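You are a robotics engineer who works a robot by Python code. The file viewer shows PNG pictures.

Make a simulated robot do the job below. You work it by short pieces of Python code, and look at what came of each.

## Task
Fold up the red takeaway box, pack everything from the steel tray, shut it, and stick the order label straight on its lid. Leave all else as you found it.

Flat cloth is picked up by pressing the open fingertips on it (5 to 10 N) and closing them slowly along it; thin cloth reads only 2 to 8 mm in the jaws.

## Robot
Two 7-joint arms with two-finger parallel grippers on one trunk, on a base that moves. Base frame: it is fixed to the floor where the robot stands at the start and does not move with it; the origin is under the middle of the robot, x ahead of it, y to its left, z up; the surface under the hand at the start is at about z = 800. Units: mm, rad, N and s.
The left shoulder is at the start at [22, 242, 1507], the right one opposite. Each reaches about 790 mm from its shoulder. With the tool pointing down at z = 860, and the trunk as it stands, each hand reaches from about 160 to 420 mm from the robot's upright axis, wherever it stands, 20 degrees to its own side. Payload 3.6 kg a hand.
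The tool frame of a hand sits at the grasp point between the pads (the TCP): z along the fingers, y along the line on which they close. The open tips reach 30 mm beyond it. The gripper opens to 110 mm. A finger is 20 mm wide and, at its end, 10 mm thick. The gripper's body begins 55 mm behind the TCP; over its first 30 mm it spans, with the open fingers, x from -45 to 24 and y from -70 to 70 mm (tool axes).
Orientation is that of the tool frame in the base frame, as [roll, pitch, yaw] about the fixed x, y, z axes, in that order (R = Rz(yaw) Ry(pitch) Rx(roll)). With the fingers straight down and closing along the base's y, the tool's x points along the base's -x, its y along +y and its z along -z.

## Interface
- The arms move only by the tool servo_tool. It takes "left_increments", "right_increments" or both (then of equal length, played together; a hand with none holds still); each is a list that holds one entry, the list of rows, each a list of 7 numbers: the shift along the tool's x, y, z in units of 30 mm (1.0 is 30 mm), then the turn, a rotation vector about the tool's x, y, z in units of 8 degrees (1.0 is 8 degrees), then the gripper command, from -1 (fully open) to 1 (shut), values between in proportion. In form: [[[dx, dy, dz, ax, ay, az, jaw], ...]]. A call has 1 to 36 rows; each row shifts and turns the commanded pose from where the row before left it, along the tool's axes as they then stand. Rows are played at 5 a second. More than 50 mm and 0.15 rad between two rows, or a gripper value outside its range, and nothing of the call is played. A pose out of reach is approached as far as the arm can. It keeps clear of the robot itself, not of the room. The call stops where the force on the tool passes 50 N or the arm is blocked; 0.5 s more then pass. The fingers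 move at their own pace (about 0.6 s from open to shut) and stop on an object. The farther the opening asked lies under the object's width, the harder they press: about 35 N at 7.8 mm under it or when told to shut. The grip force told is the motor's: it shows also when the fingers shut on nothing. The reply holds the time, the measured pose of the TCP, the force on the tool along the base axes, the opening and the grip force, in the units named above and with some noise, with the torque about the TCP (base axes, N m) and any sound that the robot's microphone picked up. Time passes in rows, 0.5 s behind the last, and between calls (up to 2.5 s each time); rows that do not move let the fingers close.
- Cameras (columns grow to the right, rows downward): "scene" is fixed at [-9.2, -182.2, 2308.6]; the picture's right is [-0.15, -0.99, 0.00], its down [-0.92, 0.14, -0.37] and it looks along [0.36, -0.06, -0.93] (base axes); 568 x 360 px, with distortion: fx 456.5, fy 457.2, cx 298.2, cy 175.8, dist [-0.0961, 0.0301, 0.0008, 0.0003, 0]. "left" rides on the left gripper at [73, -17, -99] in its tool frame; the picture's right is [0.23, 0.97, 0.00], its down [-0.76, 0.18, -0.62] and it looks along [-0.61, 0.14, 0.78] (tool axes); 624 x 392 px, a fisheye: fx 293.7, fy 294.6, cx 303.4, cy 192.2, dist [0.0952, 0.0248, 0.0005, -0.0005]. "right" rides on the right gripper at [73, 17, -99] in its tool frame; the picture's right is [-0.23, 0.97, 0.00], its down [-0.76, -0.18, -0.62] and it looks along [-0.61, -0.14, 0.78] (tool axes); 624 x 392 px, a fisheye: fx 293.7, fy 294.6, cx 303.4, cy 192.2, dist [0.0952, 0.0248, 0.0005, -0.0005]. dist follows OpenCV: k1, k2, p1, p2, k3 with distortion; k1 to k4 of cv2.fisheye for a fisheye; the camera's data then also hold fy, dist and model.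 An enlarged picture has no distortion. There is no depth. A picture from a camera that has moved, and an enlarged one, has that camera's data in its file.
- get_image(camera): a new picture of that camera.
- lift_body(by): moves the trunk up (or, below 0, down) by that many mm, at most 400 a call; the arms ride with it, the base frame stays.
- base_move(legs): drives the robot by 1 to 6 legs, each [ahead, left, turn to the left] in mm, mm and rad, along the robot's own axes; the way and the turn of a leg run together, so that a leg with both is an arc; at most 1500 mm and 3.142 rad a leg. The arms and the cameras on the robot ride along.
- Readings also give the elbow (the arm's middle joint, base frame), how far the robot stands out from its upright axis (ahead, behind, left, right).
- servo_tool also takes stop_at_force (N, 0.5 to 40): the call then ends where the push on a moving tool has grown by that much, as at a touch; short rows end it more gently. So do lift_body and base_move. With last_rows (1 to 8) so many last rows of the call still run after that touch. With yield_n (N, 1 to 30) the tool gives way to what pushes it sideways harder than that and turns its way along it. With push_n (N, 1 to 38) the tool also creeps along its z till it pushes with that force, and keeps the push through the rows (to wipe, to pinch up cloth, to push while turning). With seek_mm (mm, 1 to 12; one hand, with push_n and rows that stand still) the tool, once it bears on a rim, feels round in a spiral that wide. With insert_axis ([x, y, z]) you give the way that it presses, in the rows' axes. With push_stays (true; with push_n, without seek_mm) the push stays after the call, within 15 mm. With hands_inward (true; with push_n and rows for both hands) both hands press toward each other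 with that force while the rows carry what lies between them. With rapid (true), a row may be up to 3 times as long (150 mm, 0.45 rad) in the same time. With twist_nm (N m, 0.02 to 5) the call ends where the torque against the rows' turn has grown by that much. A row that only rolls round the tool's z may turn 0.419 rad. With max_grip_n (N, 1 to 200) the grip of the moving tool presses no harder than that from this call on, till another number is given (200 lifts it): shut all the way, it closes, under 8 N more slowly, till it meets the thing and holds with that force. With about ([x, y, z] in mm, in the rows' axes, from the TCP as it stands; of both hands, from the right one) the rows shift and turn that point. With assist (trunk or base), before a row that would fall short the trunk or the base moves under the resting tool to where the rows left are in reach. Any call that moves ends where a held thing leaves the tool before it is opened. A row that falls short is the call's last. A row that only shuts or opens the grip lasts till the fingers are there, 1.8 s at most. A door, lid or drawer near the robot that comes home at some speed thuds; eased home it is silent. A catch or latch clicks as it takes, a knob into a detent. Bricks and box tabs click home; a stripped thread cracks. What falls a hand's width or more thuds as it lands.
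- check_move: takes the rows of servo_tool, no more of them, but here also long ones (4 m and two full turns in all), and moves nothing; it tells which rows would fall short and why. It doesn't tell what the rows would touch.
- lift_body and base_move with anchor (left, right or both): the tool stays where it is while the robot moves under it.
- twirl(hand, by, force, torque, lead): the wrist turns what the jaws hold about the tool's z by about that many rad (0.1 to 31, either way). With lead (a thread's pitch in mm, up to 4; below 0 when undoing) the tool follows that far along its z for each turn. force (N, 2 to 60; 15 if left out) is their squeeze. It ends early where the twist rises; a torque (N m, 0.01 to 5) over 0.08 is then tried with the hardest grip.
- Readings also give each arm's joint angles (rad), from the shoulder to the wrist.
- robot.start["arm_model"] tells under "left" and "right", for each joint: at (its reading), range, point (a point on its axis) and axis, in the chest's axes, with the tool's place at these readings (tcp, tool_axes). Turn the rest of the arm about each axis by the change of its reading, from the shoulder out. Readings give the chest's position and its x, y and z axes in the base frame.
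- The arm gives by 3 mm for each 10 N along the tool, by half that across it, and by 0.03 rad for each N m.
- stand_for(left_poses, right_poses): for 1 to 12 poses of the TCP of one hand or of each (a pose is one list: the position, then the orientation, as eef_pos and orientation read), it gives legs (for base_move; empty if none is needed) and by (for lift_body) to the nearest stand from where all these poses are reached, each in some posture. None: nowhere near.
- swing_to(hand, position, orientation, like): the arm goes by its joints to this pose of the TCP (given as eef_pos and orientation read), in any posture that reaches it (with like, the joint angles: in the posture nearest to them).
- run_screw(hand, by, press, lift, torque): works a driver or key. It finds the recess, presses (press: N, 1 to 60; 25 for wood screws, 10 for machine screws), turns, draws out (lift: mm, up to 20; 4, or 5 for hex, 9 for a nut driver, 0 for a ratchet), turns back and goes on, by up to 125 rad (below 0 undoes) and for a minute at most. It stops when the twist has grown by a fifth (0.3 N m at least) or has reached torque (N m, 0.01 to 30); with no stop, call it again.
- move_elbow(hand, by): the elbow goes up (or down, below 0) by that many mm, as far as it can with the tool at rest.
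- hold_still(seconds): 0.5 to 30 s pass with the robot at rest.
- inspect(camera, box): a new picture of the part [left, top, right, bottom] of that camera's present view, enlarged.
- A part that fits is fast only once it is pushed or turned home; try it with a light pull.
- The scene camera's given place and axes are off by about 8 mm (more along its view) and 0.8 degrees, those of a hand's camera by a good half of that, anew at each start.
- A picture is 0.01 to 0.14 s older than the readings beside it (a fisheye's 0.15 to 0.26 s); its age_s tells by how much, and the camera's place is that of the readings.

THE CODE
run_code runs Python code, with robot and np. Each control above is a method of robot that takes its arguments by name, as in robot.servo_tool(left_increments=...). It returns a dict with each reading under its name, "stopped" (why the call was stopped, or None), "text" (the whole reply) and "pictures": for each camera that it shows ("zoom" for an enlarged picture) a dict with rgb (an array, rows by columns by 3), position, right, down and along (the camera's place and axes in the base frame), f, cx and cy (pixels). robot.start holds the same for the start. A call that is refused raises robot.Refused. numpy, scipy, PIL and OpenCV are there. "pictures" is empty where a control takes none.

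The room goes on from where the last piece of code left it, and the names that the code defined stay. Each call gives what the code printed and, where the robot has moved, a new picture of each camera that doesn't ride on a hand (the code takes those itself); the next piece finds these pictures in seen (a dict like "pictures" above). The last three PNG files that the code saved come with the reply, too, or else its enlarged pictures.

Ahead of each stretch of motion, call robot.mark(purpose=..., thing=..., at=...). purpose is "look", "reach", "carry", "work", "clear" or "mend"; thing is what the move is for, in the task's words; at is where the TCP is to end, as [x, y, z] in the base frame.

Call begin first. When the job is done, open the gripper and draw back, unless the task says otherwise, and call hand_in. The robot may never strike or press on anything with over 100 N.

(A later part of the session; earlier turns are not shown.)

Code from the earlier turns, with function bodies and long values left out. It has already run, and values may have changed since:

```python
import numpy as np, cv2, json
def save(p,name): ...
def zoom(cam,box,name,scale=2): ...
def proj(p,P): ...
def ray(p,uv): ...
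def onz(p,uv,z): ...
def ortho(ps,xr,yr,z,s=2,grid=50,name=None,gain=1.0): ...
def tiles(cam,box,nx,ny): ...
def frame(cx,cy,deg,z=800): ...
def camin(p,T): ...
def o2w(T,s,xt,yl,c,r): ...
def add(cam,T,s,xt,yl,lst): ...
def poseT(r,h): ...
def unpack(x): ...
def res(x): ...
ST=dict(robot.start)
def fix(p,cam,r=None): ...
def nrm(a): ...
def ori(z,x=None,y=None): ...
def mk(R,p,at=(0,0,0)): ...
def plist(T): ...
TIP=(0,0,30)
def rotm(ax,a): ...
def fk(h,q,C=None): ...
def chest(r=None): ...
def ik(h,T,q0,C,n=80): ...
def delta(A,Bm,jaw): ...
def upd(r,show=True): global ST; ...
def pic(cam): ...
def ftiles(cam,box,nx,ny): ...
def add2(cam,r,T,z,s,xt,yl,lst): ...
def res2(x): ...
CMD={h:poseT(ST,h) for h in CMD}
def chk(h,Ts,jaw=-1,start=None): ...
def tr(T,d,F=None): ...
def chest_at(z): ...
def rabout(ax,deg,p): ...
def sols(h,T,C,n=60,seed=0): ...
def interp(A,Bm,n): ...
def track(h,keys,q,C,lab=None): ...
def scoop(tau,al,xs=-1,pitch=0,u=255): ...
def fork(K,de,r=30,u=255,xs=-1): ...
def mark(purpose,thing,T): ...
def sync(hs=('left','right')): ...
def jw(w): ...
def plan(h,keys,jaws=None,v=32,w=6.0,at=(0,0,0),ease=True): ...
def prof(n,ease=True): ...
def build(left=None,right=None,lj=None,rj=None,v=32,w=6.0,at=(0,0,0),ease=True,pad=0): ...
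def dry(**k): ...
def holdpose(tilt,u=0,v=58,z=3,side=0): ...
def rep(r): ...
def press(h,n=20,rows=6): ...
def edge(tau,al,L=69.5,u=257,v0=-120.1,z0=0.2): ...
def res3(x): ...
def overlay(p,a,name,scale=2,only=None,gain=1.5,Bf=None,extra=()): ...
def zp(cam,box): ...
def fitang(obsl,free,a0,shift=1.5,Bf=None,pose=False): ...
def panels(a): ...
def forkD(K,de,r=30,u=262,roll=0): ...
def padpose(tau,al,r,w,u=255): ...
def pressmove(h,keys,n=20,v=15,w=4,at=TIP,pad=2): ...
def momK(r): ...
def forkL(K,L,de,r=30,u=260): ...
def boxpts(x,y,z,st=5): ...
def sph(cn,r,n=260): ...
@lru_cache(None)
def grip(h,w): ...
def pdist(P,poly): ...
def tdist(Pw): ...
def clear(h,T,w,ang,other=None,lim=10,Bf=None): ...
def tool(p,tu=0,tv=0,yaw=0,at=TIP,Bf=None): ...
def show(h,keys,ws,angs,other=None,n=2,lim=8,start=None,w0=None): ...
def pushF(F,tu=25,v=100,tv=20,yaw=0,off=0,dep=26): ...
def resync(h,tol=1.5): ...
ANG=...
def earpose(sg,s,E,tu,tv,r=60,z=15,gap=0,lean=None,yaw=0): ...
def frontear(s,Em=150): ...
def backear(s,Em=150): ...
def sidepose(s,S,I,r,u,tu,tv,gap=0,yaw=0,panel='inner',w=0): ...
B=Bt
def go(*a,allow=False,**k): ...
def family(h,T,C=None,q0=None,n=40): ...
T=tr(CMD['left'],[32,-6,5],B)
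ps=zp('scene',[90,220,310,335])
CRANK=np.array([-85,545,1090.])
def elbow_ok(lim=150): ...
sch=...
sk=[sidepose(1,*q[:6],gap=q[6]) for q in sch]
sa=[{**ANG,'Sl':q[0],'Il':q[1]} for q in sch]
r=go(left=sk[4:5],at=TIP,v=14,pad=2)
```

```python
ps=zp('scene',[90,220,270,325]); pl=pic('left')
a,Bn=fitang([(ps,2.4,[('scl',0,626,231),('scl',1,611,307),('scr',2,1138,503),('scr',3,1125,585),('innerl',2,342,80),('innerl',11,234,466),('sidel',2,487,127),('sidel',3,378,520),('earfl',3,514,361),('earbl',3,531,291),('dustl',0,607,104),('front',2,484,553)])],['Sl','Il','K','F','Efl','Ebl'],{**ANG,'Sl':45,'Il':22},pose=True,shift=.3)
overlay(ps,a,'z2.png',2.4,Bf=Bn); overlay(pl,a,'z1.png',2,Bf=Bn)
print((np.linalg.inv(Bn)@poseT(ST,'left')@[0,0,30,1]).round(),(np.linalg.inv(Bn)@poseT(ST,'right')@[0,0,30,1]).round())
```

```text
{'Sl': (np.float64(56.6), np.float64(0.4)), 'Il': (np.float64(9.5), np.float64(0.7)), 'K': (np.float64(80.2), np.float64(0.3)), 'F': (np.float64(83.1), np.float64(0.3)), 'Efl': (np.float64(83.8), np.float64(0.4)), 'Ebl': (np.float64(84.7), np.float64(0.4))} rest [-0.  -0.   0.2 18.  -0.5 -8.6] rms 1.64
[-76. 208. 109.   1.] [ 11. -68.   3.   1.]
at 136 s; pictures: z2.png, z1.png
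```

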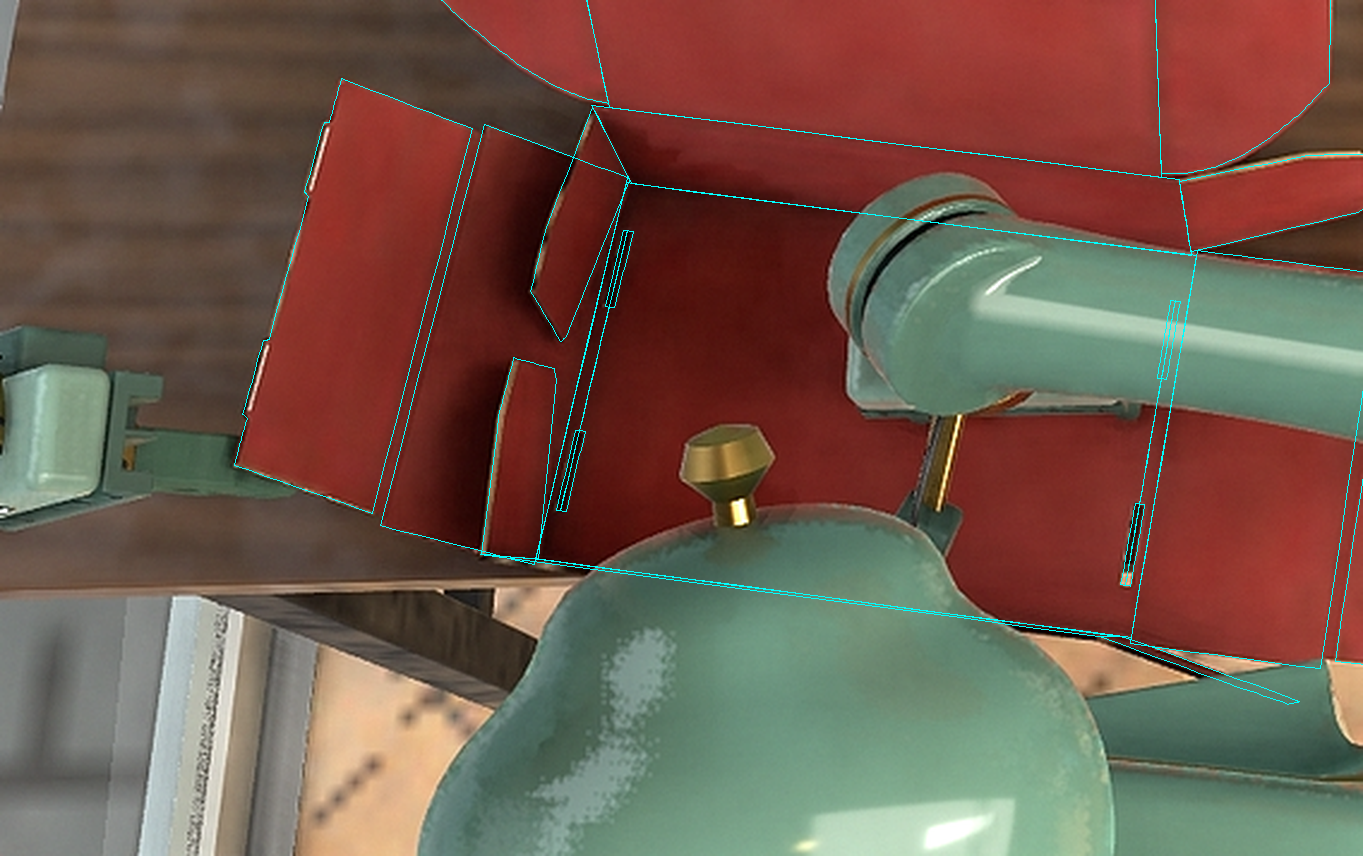

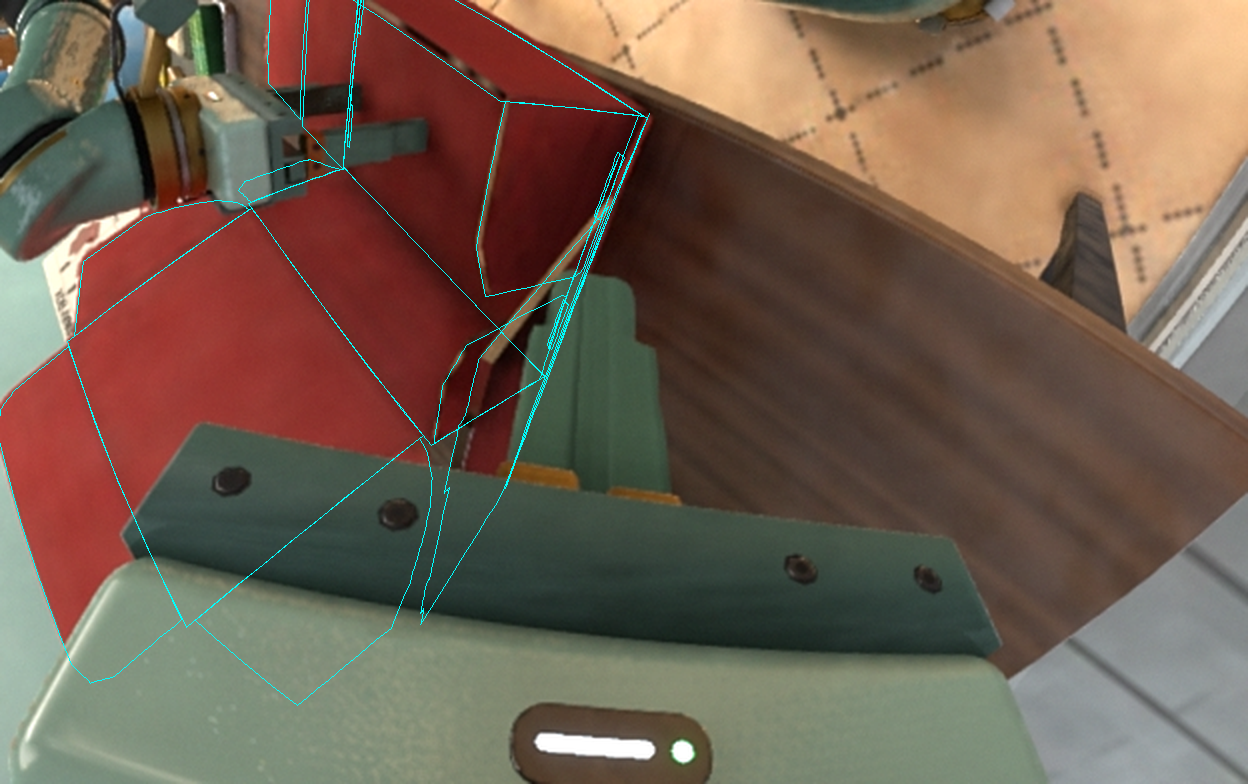

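```python
B=Bn; ANG.update(a); resync('left')
sch=[(72,18,46,-62,0,32,0),(88,28,50,-54,-2,20,0),(90,46,54,-50,0,11,0),(90,65,58,-48,0,4,0),(90,83,63,-48,0,0,0)]
sk=[sidepose(1,*q[:6],gap=q[6]) for q in sch]; sa=[{**ANG,'Sl':q[0],'Il':q[1]} for q in sch]
show('left',sk,[0]*5,sa,(poseT(ST,'right'),80),n=1); print(chk('left',sk))
mark('work','red takeaway box',sk[-1])
r=go(left=sk[:2],at=TIP,v=13,pad=2); elbow_ok(120)
overlay(pic('left'),sa[1],'z1.png',1.8)
overlay(zp('scene',[90,220,270,325]),sa[1],'z2.png',2.4)
```

```text
[-62. 170. 133.] tip-innerl:0
[-54. 121. 140.] tip-innerl:-0
[-50.  97. 134.] tip-innerl:-0
[-48.  80. 120.] tip-innerl:-0
[-48.  67. 101.] tip-innerl:-0
every row is in reach
t 138.2 stopped: None
  left tip [-54.7 119.9 141.4] err [-0.6 -0.8  1.2] [-0.1  0.2 -0.1] F [-0.6  2.4 -0.6] M [0.05 0.01 0.01] w 0.1 27.9 elb [ 164.  478. 1060.]
  right tip [ 10.5 -68.2   3.3] err [1.8 1.6 0.3] [ 0.  -0.2 -0.5] F [ 3.2 -0.9 21.9] M [-0.21  0.05 -0.25] w 80.6 0.3 elb [ 231. -273.  977.]
  * left_mean force : [0.18, 1.78, -0.63]
  * right_mean force : [2.8, -2.25, 21.77]
  * right_still pressing with : 22
  * stops so far : 2
   elbow [ 164.  478. 1060.] dist 260 [ 0.53  0.91 -0.55  2.29  2.13 -2.15  1.48]
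at 138 s; pictures: scene, z1.png, z2.png
```

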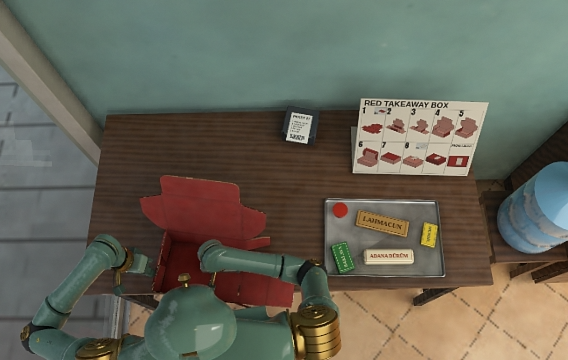

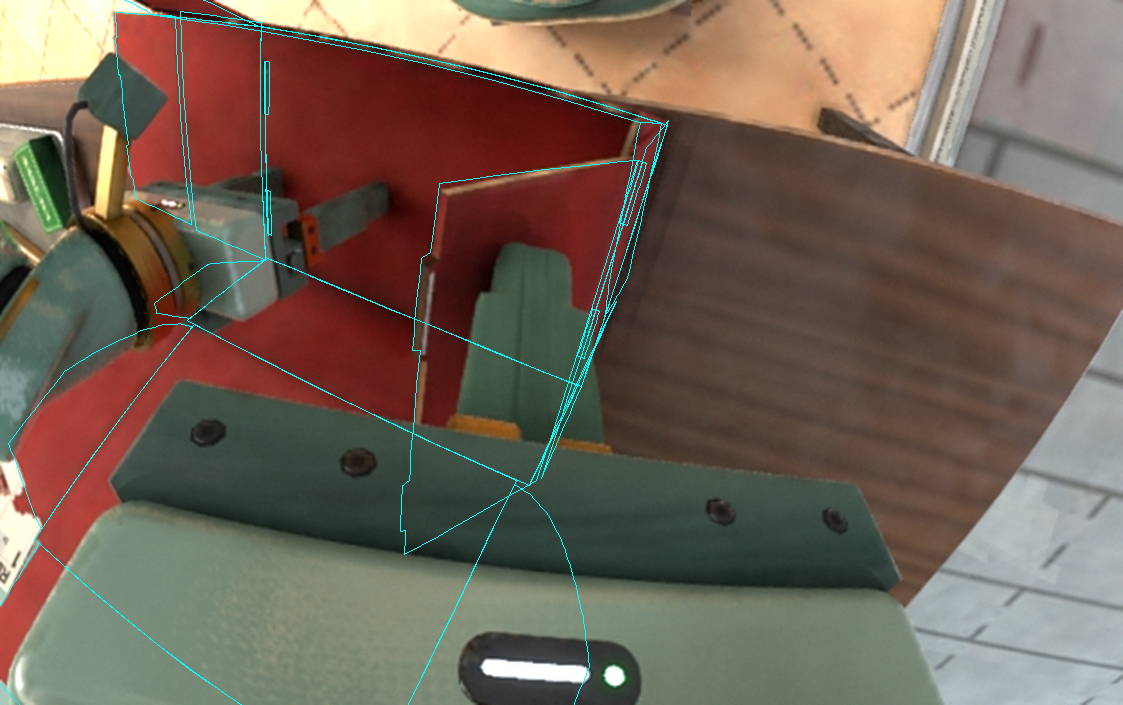

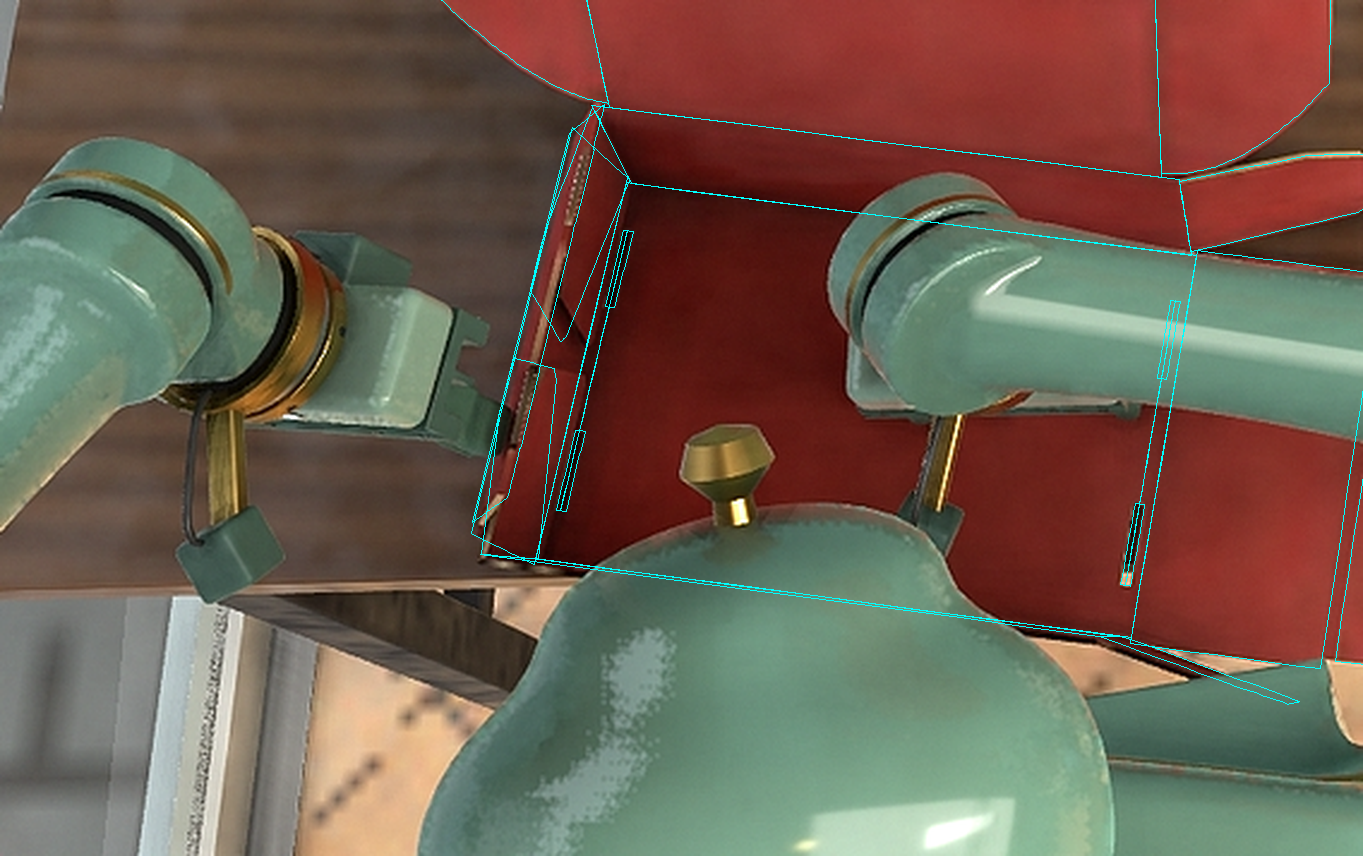

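```python
r=go(left=sk[2:],at=TIP,v=11,pad=2); elbow_ok(120)
overlay(pic('left'),sa[4],'z1.png',2)
overlay(zp('scene',[110,220,250,315]),sa[4],'z2.png',2.4)
overlay(pic('right'),sa[4],'z3.png',2)
```

```text
t 140.5 stopped: None
  left tip [-49.2  65.8 103.4] err [-1.  -1.2  2.9] [-0.3  0.4 -0.1] F [-0.3  0.9  1.1] M [0.02 0.03 0.01] w 0.1 27.0 elb [ 237.  413. 1044.]
  right tip [ 10.5 -68.2   3.3] err [1.8 1.6 0.3] [-0.  -0.2 -0.4] F [ 2.6 -0.3 21.7] M [-0.2   0.   -0.26] w 80.6 0.3 elb [ 231. -272.  981.]
  * left_mean force : [-0.58, 1.18, 1.08]
  * right_mean force : [2.71, -1.45, 21.78]
  * right_still pressing with : 22
  * stops so far : 2
   elbow [ 237.  413. 1044.] dist 351 [ 0.79  0.67 -1.08  2.34  1.94 -2.46  2.05]
at 141 s; pictures: scene, z1.png, z2.png, z3.png
```

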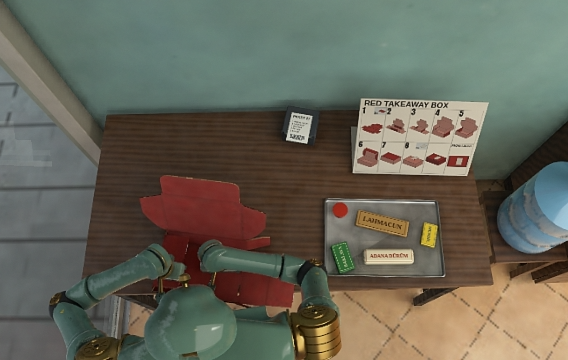

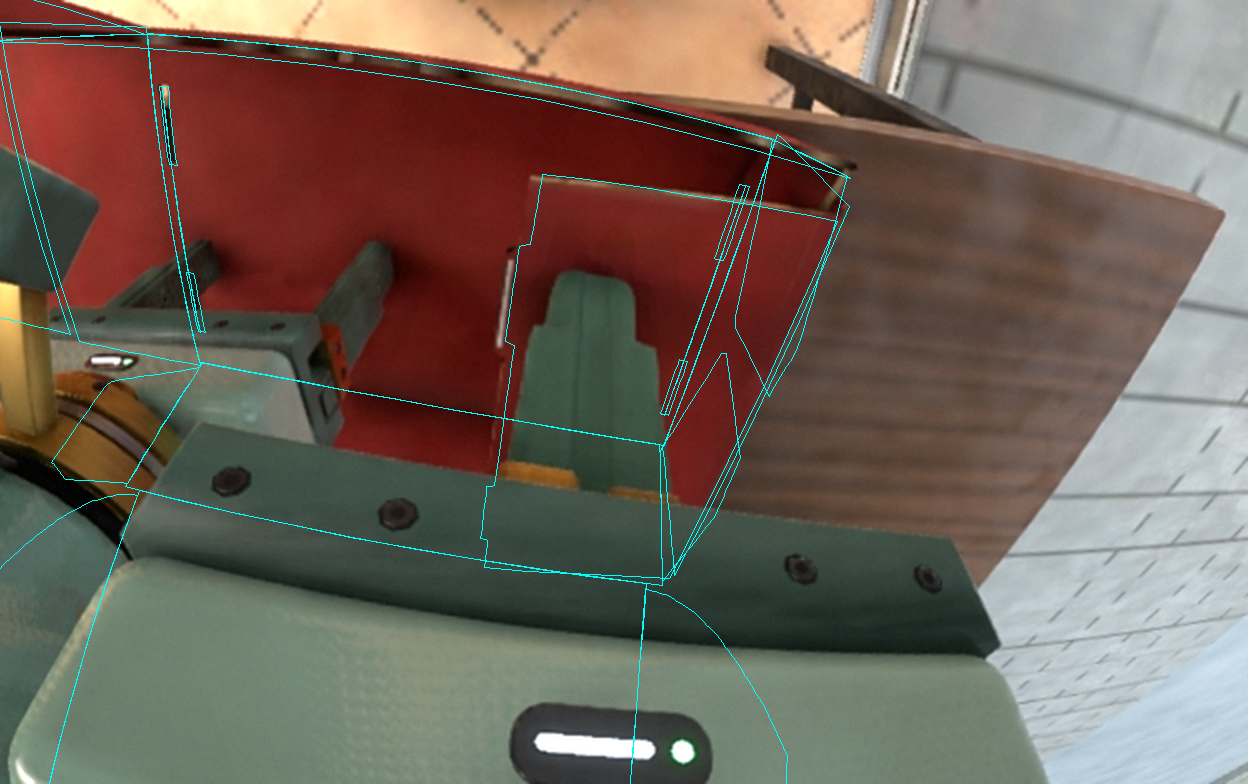

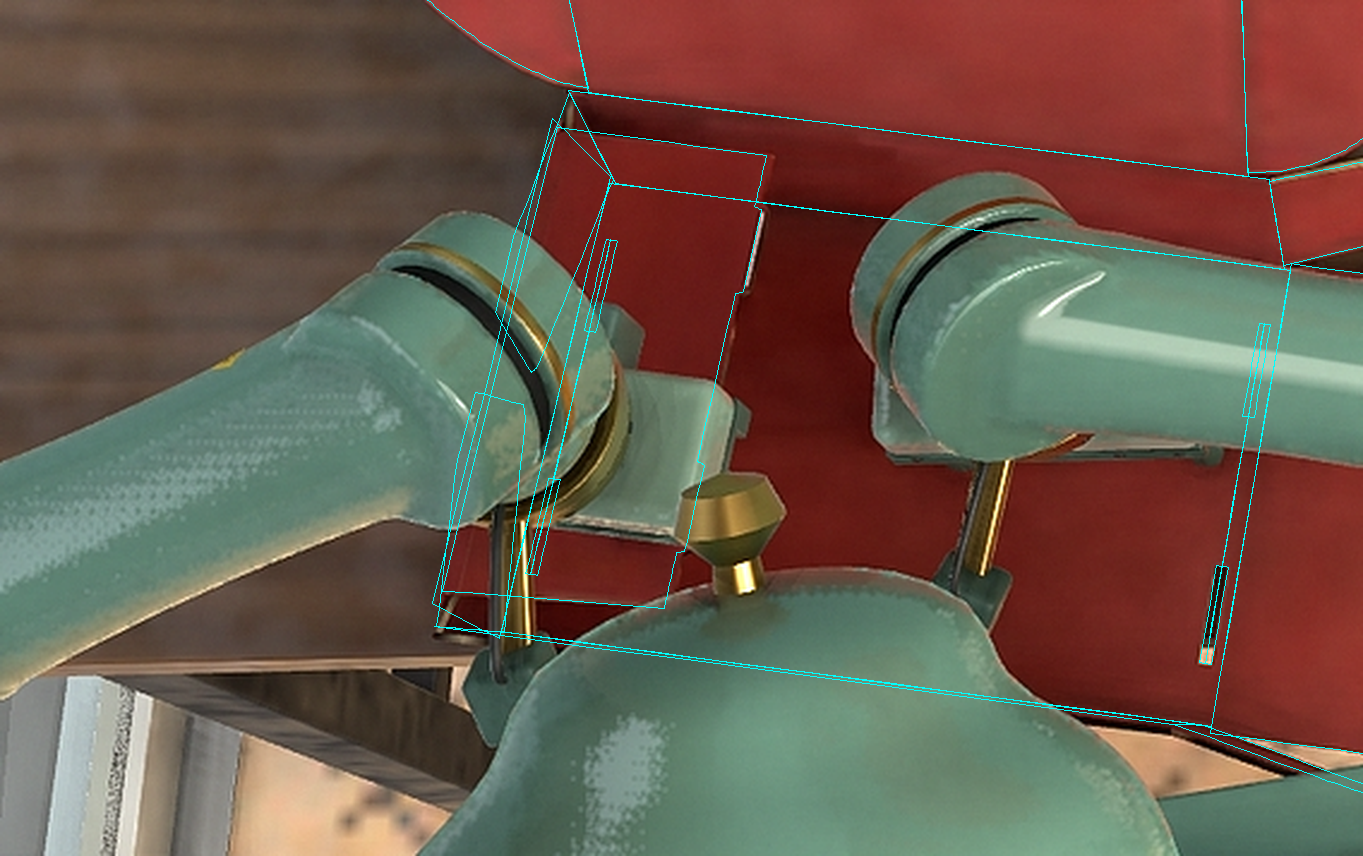

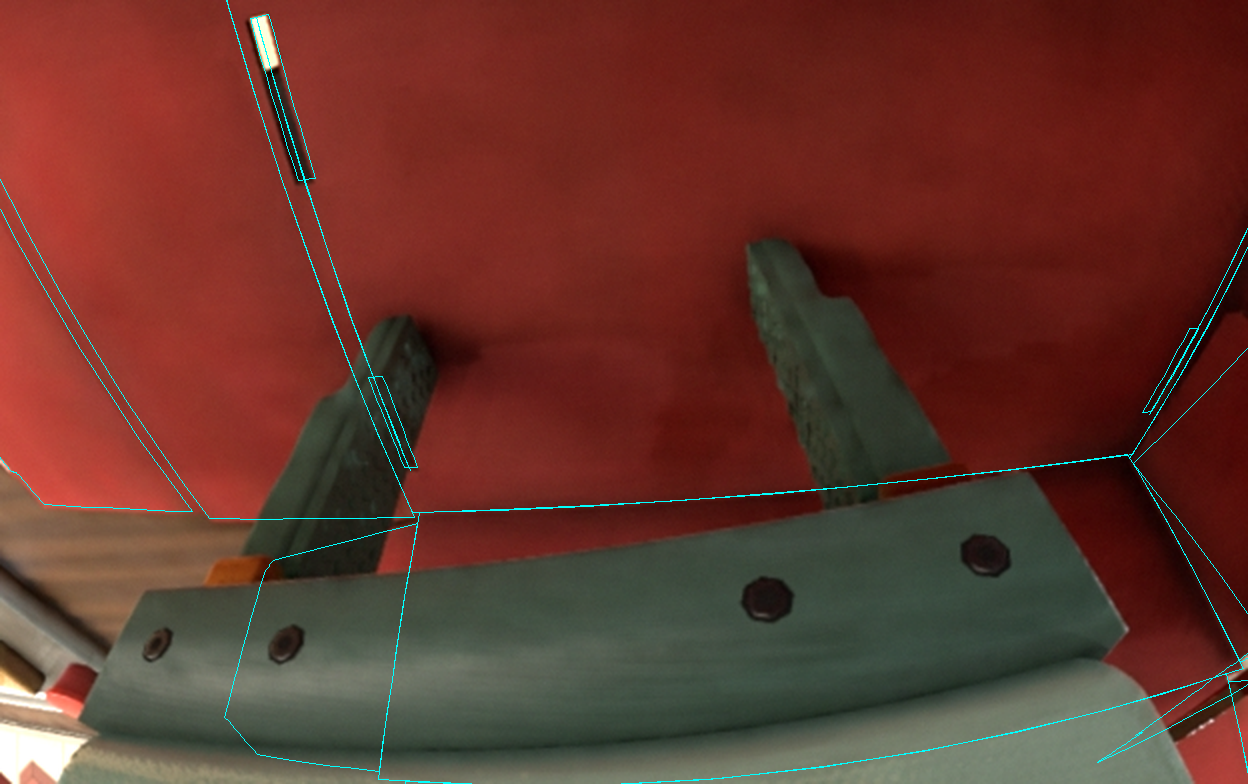

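```python
def pinchpose(s,v,z,w,u=-48):
    return tool([u,s*(v+w/2),z],0,0)
resync('left')
ks=[(68,101,30),(69,99,60),(70,95,84),(71.6,72,80),(81.6,51,57),(95.4,37,41)]
K_=[pinchpose(1,*k) for k in ks]
mark('work','red takeaway box',K_[-1])
r=go(left=K_[:3],lj=[jw(k[2]) for k in ks[:3]],at=TIP,v=6,ease=False,pad=1,max_grip_n=20)
overlay(pic('left'),{**ANG,'Sl':90,'Il':88},'z3.png',1.6)
r=go(left=K_[3:],lj=[jw(k[2]) for k in ks[3:]],at=TIP,v=8,ease=False,pad=2)
A_={**ANG,'Sl':90,'Il':148,'Efl':90,'Ebl':90}
overlay(pic('left'),A_,'z1.png',2)
overlay(zp('scene',[110,220,250,315]),A_,'z2.png',2.4)
```

```text
t 142.9 stopped: None
  left tip [-46.7 111.1  93.9] err [ 1.2 -0.8 -1.1] [-0.3 -0.2 -0.1] F [ 0.5 -1.4  1.4] M [-0.18 -0.01  0.06] w 84.0 0.7 elb [ 204.  444. 1045.]
  right tip [ 10.4 -68.3   3.4] err [1.7 1.6 0.4] [-0.  -0.2 -0.4] F [ 3.1  0.3 20.6] M [-0.21  0.04 -0.21] w 80.6 0.3 elb [ 231. -272.  981.]
  * right_still pressing with : 22
  * stops so far : 2
t 145.3 stopped: None
  left tip [-48.6 115.7  33.6] err [-0.8 -0.2 -3.4] [-0.1 -0.3  0.1] F [0.9 0.6 0.2] M [-0.08 -0.    0.02] w 39.4 1.5 elb [ 164.  431. 1012.]
  right tip [ 10.4 -68.3   3.3] err [1.7 1.6 0.3] [-0.  -0.2 -0.4] F [ 2.6 -1.5 21.1] M [-0.22 -0.   -0.2 ] w 80.6 0.4 elb [ 231. -272.  981.]
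  * left_mean force : [-0.4, -1.69, 0.69]
  * right_mean force : [2.69, -1.3, 21.35]
  * right_still pressing with : 22
  * stops so far : 2
at 145 s; pictures: scene, z3.png, z1.png, z2.png
```

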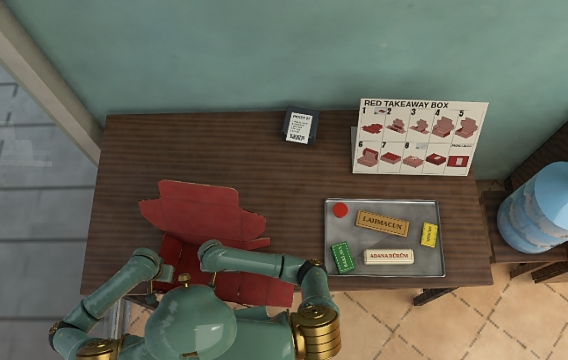

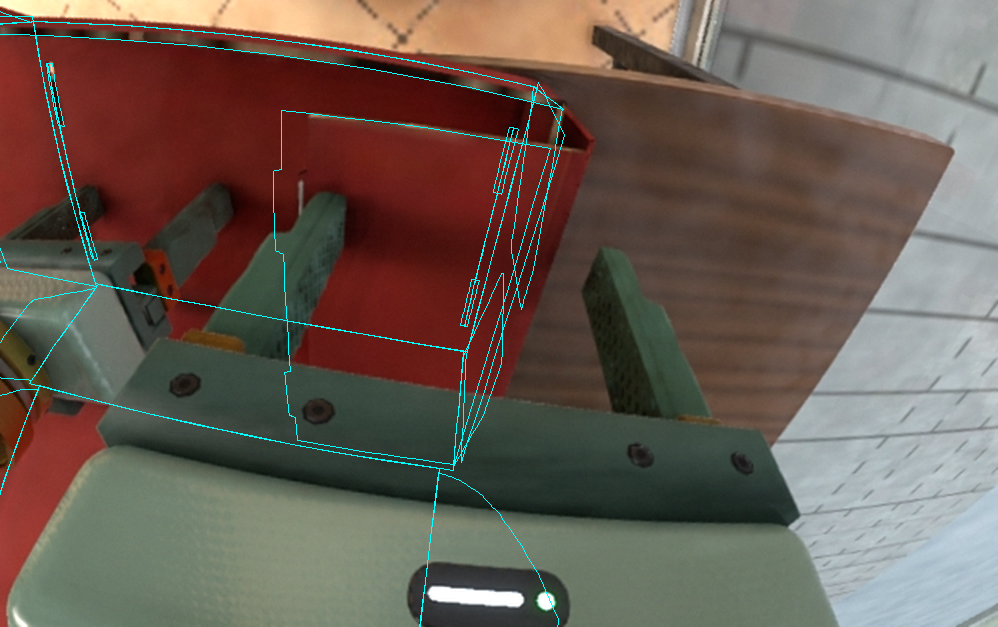

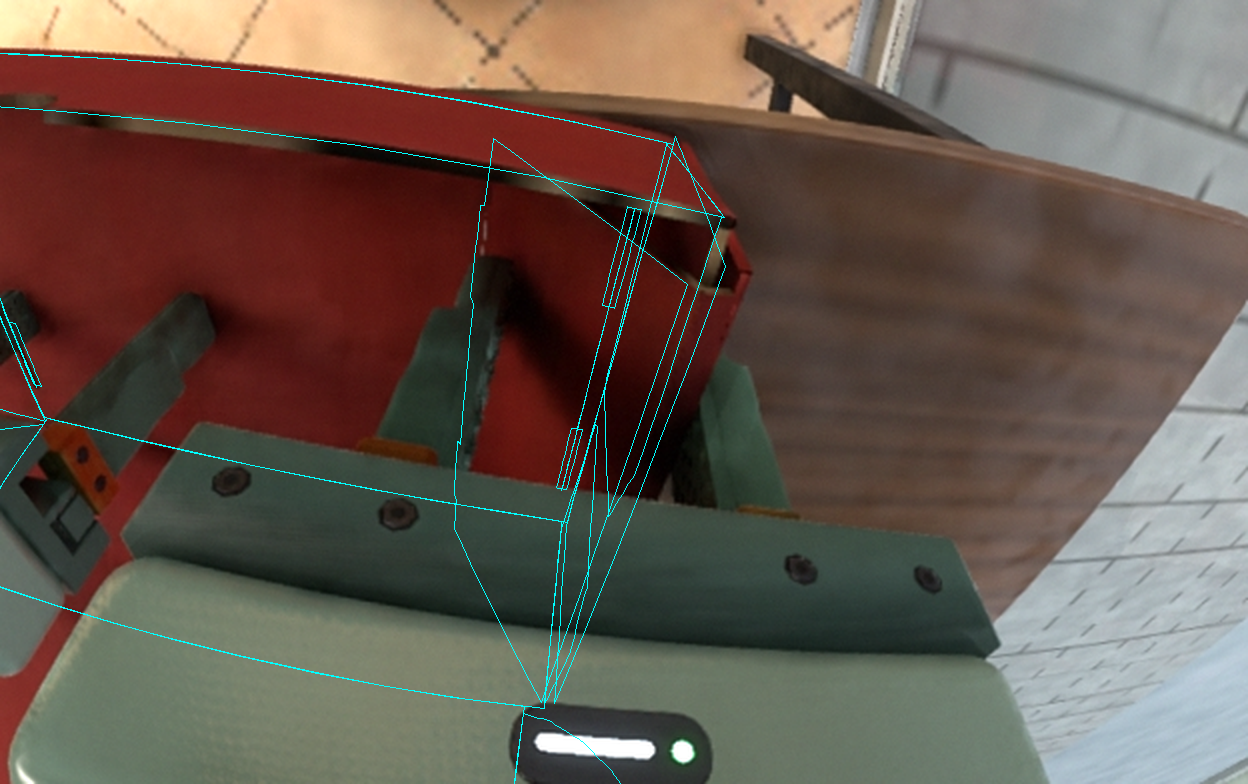

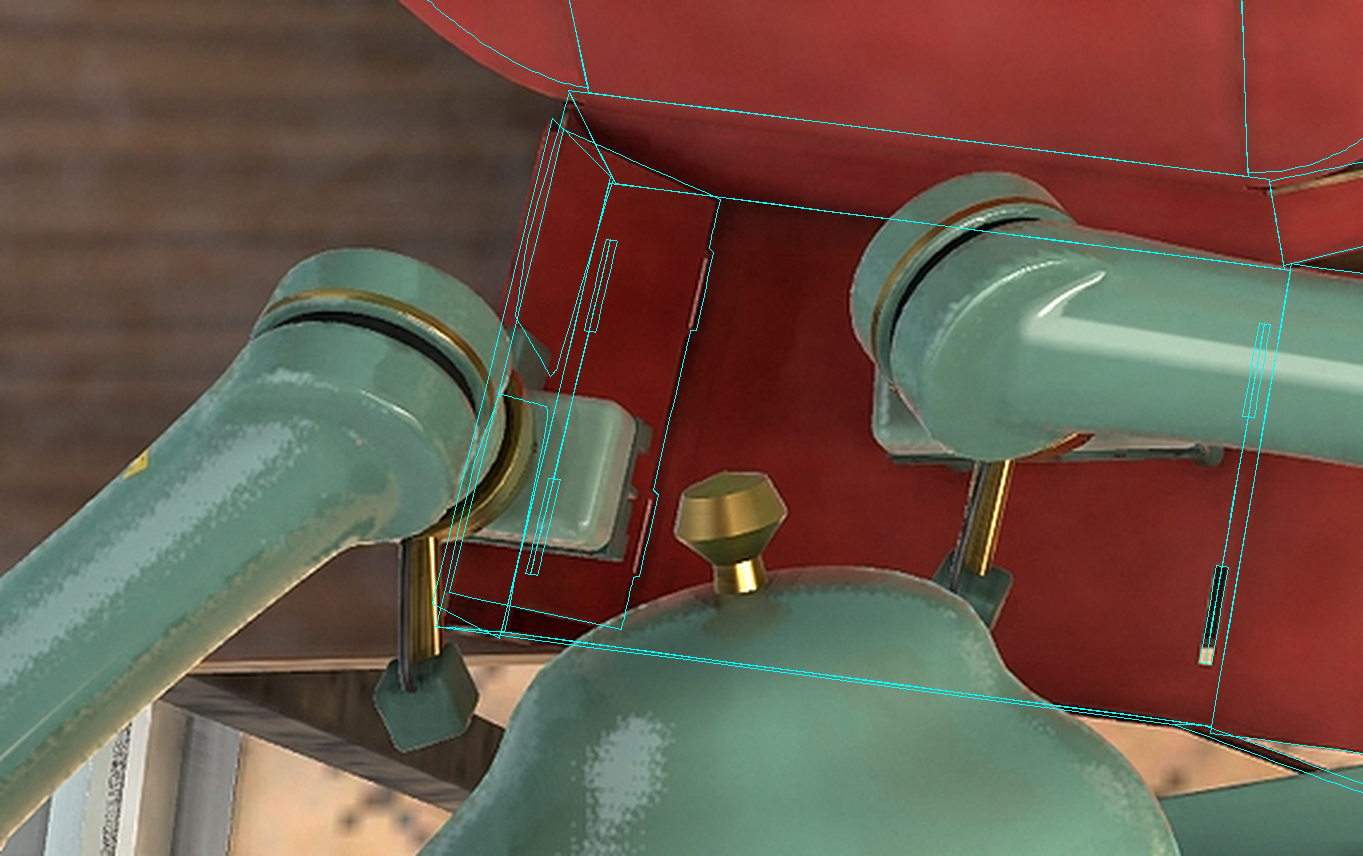

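```python
resync('left')
ks=[(104,31,32),(112,28,23),(120,26,15),(125.8,25,9)]
K_=[pinchpose(1,*k) for k in ks]
mark('work','red takeaway box',K_[-1])
r=go(left=K_,lj=[jw(32),jw(23),jw(15),jw(4)],at=TIP,v=3.5,ease=False,pad=4); print(r['text'])
A_={**ANG,'Sl':90,'Il':180,'Efl':90,'Ebl':90,'K':88,'F':88}
overlay(pic('left'),A_,'z1.png',2)
overlay(zp('scene',[110,220,250,315]),A_,'z2.png',2.4)
zoom('right',[520,100,624,300],'z3.png',1.5)
```

```text
t 147.5 stopped: None
  left tip [-46.6 131.2  28.7] err [1.2 1.  3.7] [-0.2 -0.3  0.1] F [ 1.5 -1.3  6.3] M [ 0.2  -0.    0.04] w 9.3 8.6 elb [ 157.  439. 1011.]
  right tip [ 10.3 -68.2   3.4] err [1.6 1.6 0.4] [-0.  -0.2 -0.3] F [ 4.   0.2 20.4] M [-0.28 -0.   -0.2 ] w 80.6 0.5 elb [ 233. -274.  977.]
  * left_mean force : [0.1, -4.98, 5.66]
  * right_mean force : [3.06, 0.15, 21.27]
  * right_still pressing with : 22
  * stops so far : 2
time: 147.5
left_eef_pos: [327.2, 205.5, 858.7]
left_orientation: [-3.138, 0.006, 2.85]
left_ft_force: [1.1, -1.7, 6.3]
left_mean force: [0.1, -4.98, 5.66]
left_wrist_torque: [0.19, -0.06, 0.04]
left_grip_width: 9.3
left_finger_force: 8.6
left_joint angles: [0.422, 0.744, -0.803, 2.185, 1.534, -2.206, 1.492]
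left_elbow: [157.2, 439.0, 1010.8]
right_eef_pos: [323.7, -1.9, 833.4]
right_orientation: [-3.141, 0.009, 2.999]
right_ft_force: [3.9, -1.0, 20.4]
right_mean force: [3.06, 0.15, 21.27]
right_still pressing with: 22
right_wrist_torque: [-0.27, 0.08, -0.2]
right_grip_width: 80.6
right_finger_force: 0.5
right_joint angles: [0.663, 0.182, -1.211, 1.808, 1.419, -2.278, 2.264]
right_elbow: [232.6, -274.3, 977.2]
left joints allow a turn about the tool's z of: [4.363, -1.396]
trunk travel left (down, up): [-351.0, 412.0]
robot x, y, heading: [2.9, 2.9, -0.002]
stands out: [380.0, 270.0, 513.0, 332.0]
chest position: [37.0, -1.4, 1238.1]
chest axes: [[0.9945, -0.0056, -0.1045], [0.0057, 1.0, 0.0002], [0.1044, -0.0008, 0.9945]]
stops so far: 2
at 148 s; pictures: scene, z1.png, z2.png, z3.png
```

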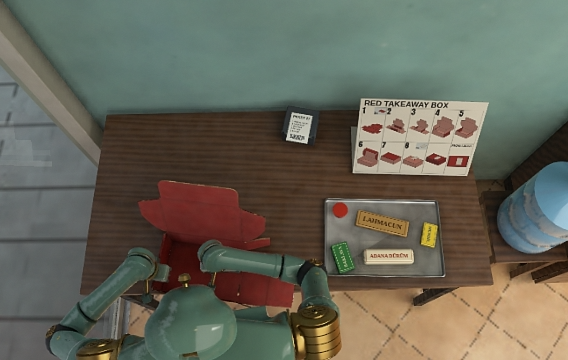

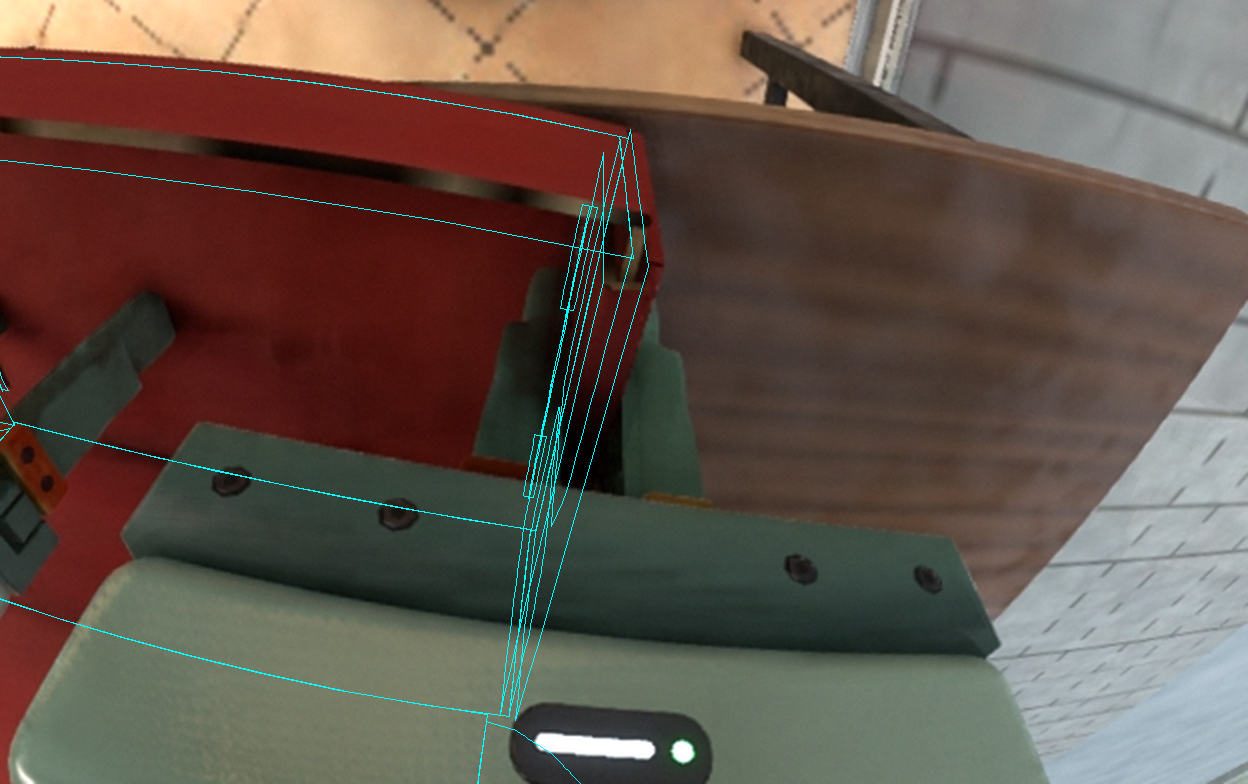

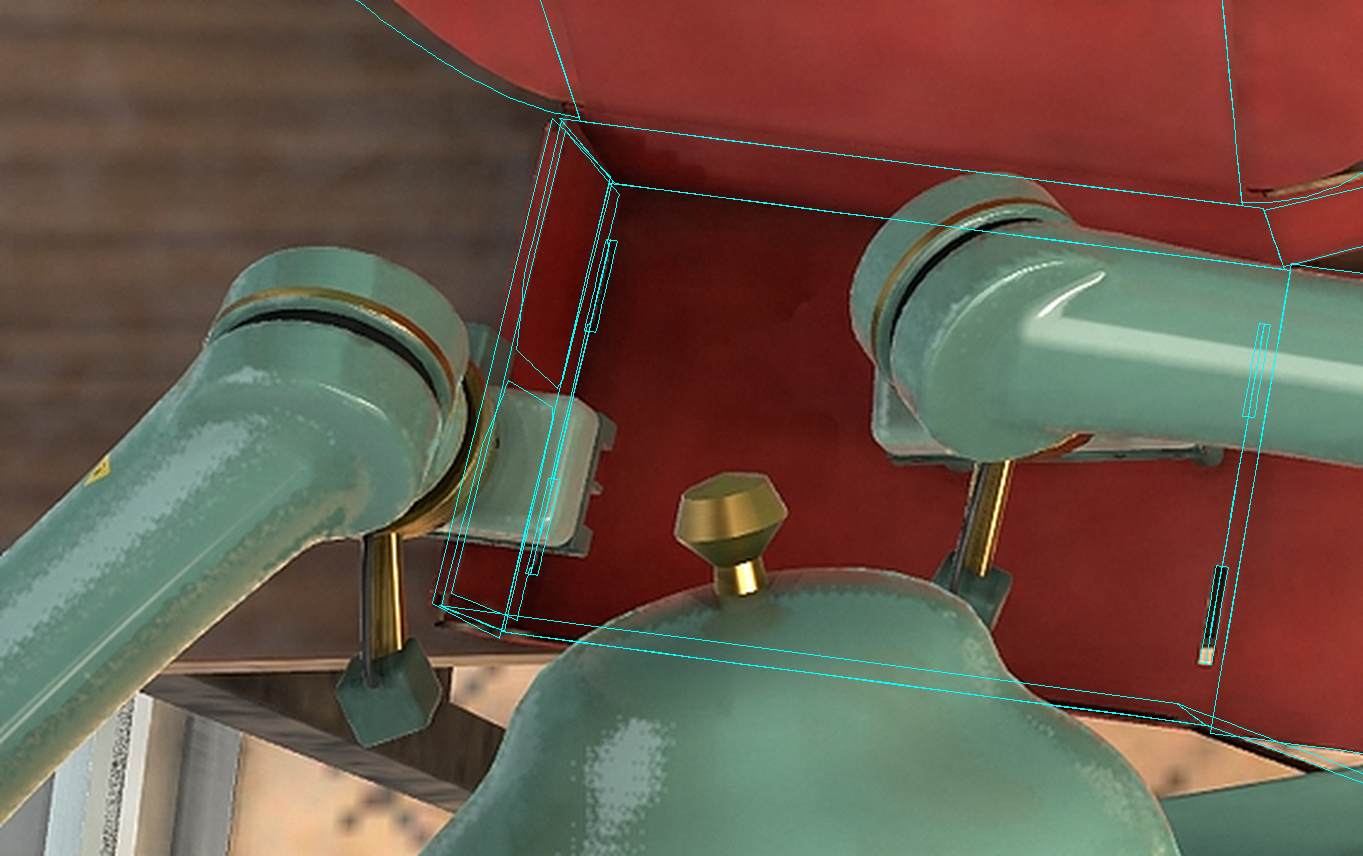

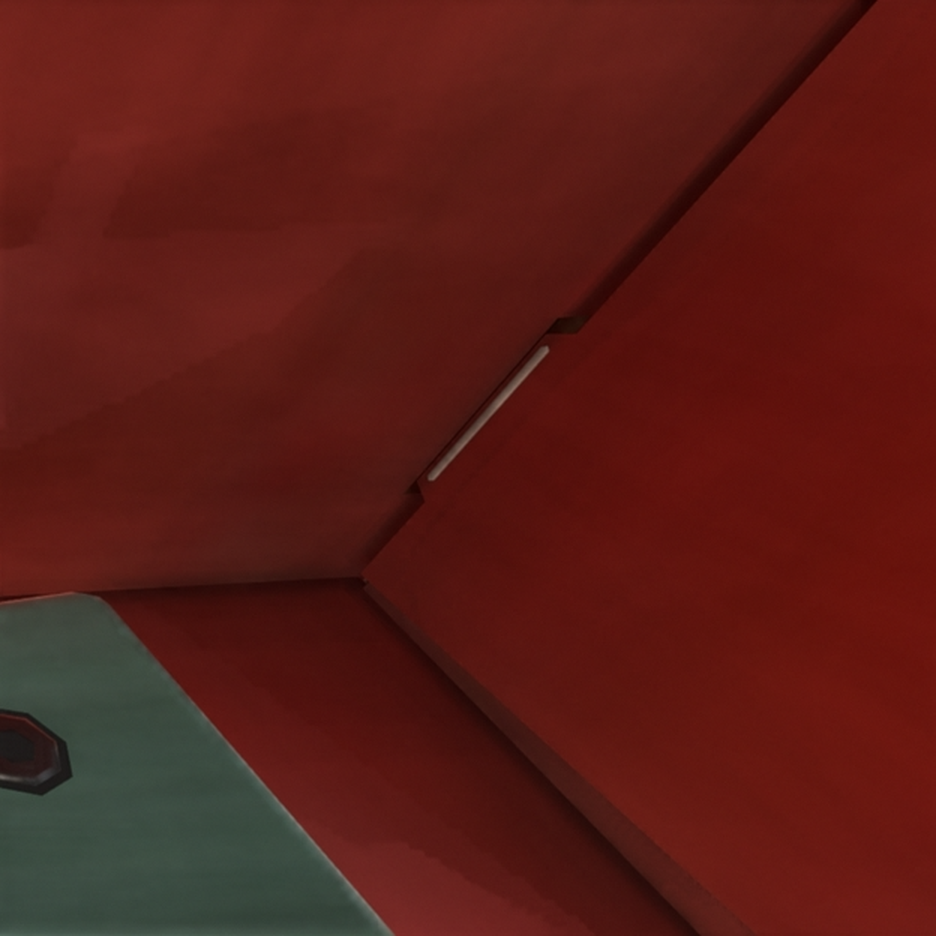

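```python
T=tr(CMD['left'],[0,-1,-11],B); mark('work','red takeaway box',T)
r=go(left=[T],v=2,ease=False,pad=2)
zoom('right',[520,100,624,300],'z3.png',1.5)
overlay(pic('left'),A_,'z1.png',2)
```

```text
t 149.4 stopped: None
  left tip [-45.4 130.4  24.2] err [ 2.2  0.9 10.2] [ 0.4 -0.8  0.1] F [-1.2  3.2 22.6] M [-0.02 -0.07 -0.05] w 9.4 20.3 elb [ 154.  437. 1009.]
  right tip [ 10.2 -68.2   3.3] err [1.5 1.6 0.3] [-0.  -0.4 -0.3] F [ 2.5 -0.9 19.9] M [-0.19 -0.02 -0.2 ] w 80.6 0.1 elb [ 233. -274.  977.]
  * left_mean force : [-0.6, 3.85, 23.58]
  * right_mean force : [4.87, -1.5, 23.22]
  * right_still pressing with : 22
  * stops so far : 2
at 149 s; pictures: scene, z3.png, z1.png
```

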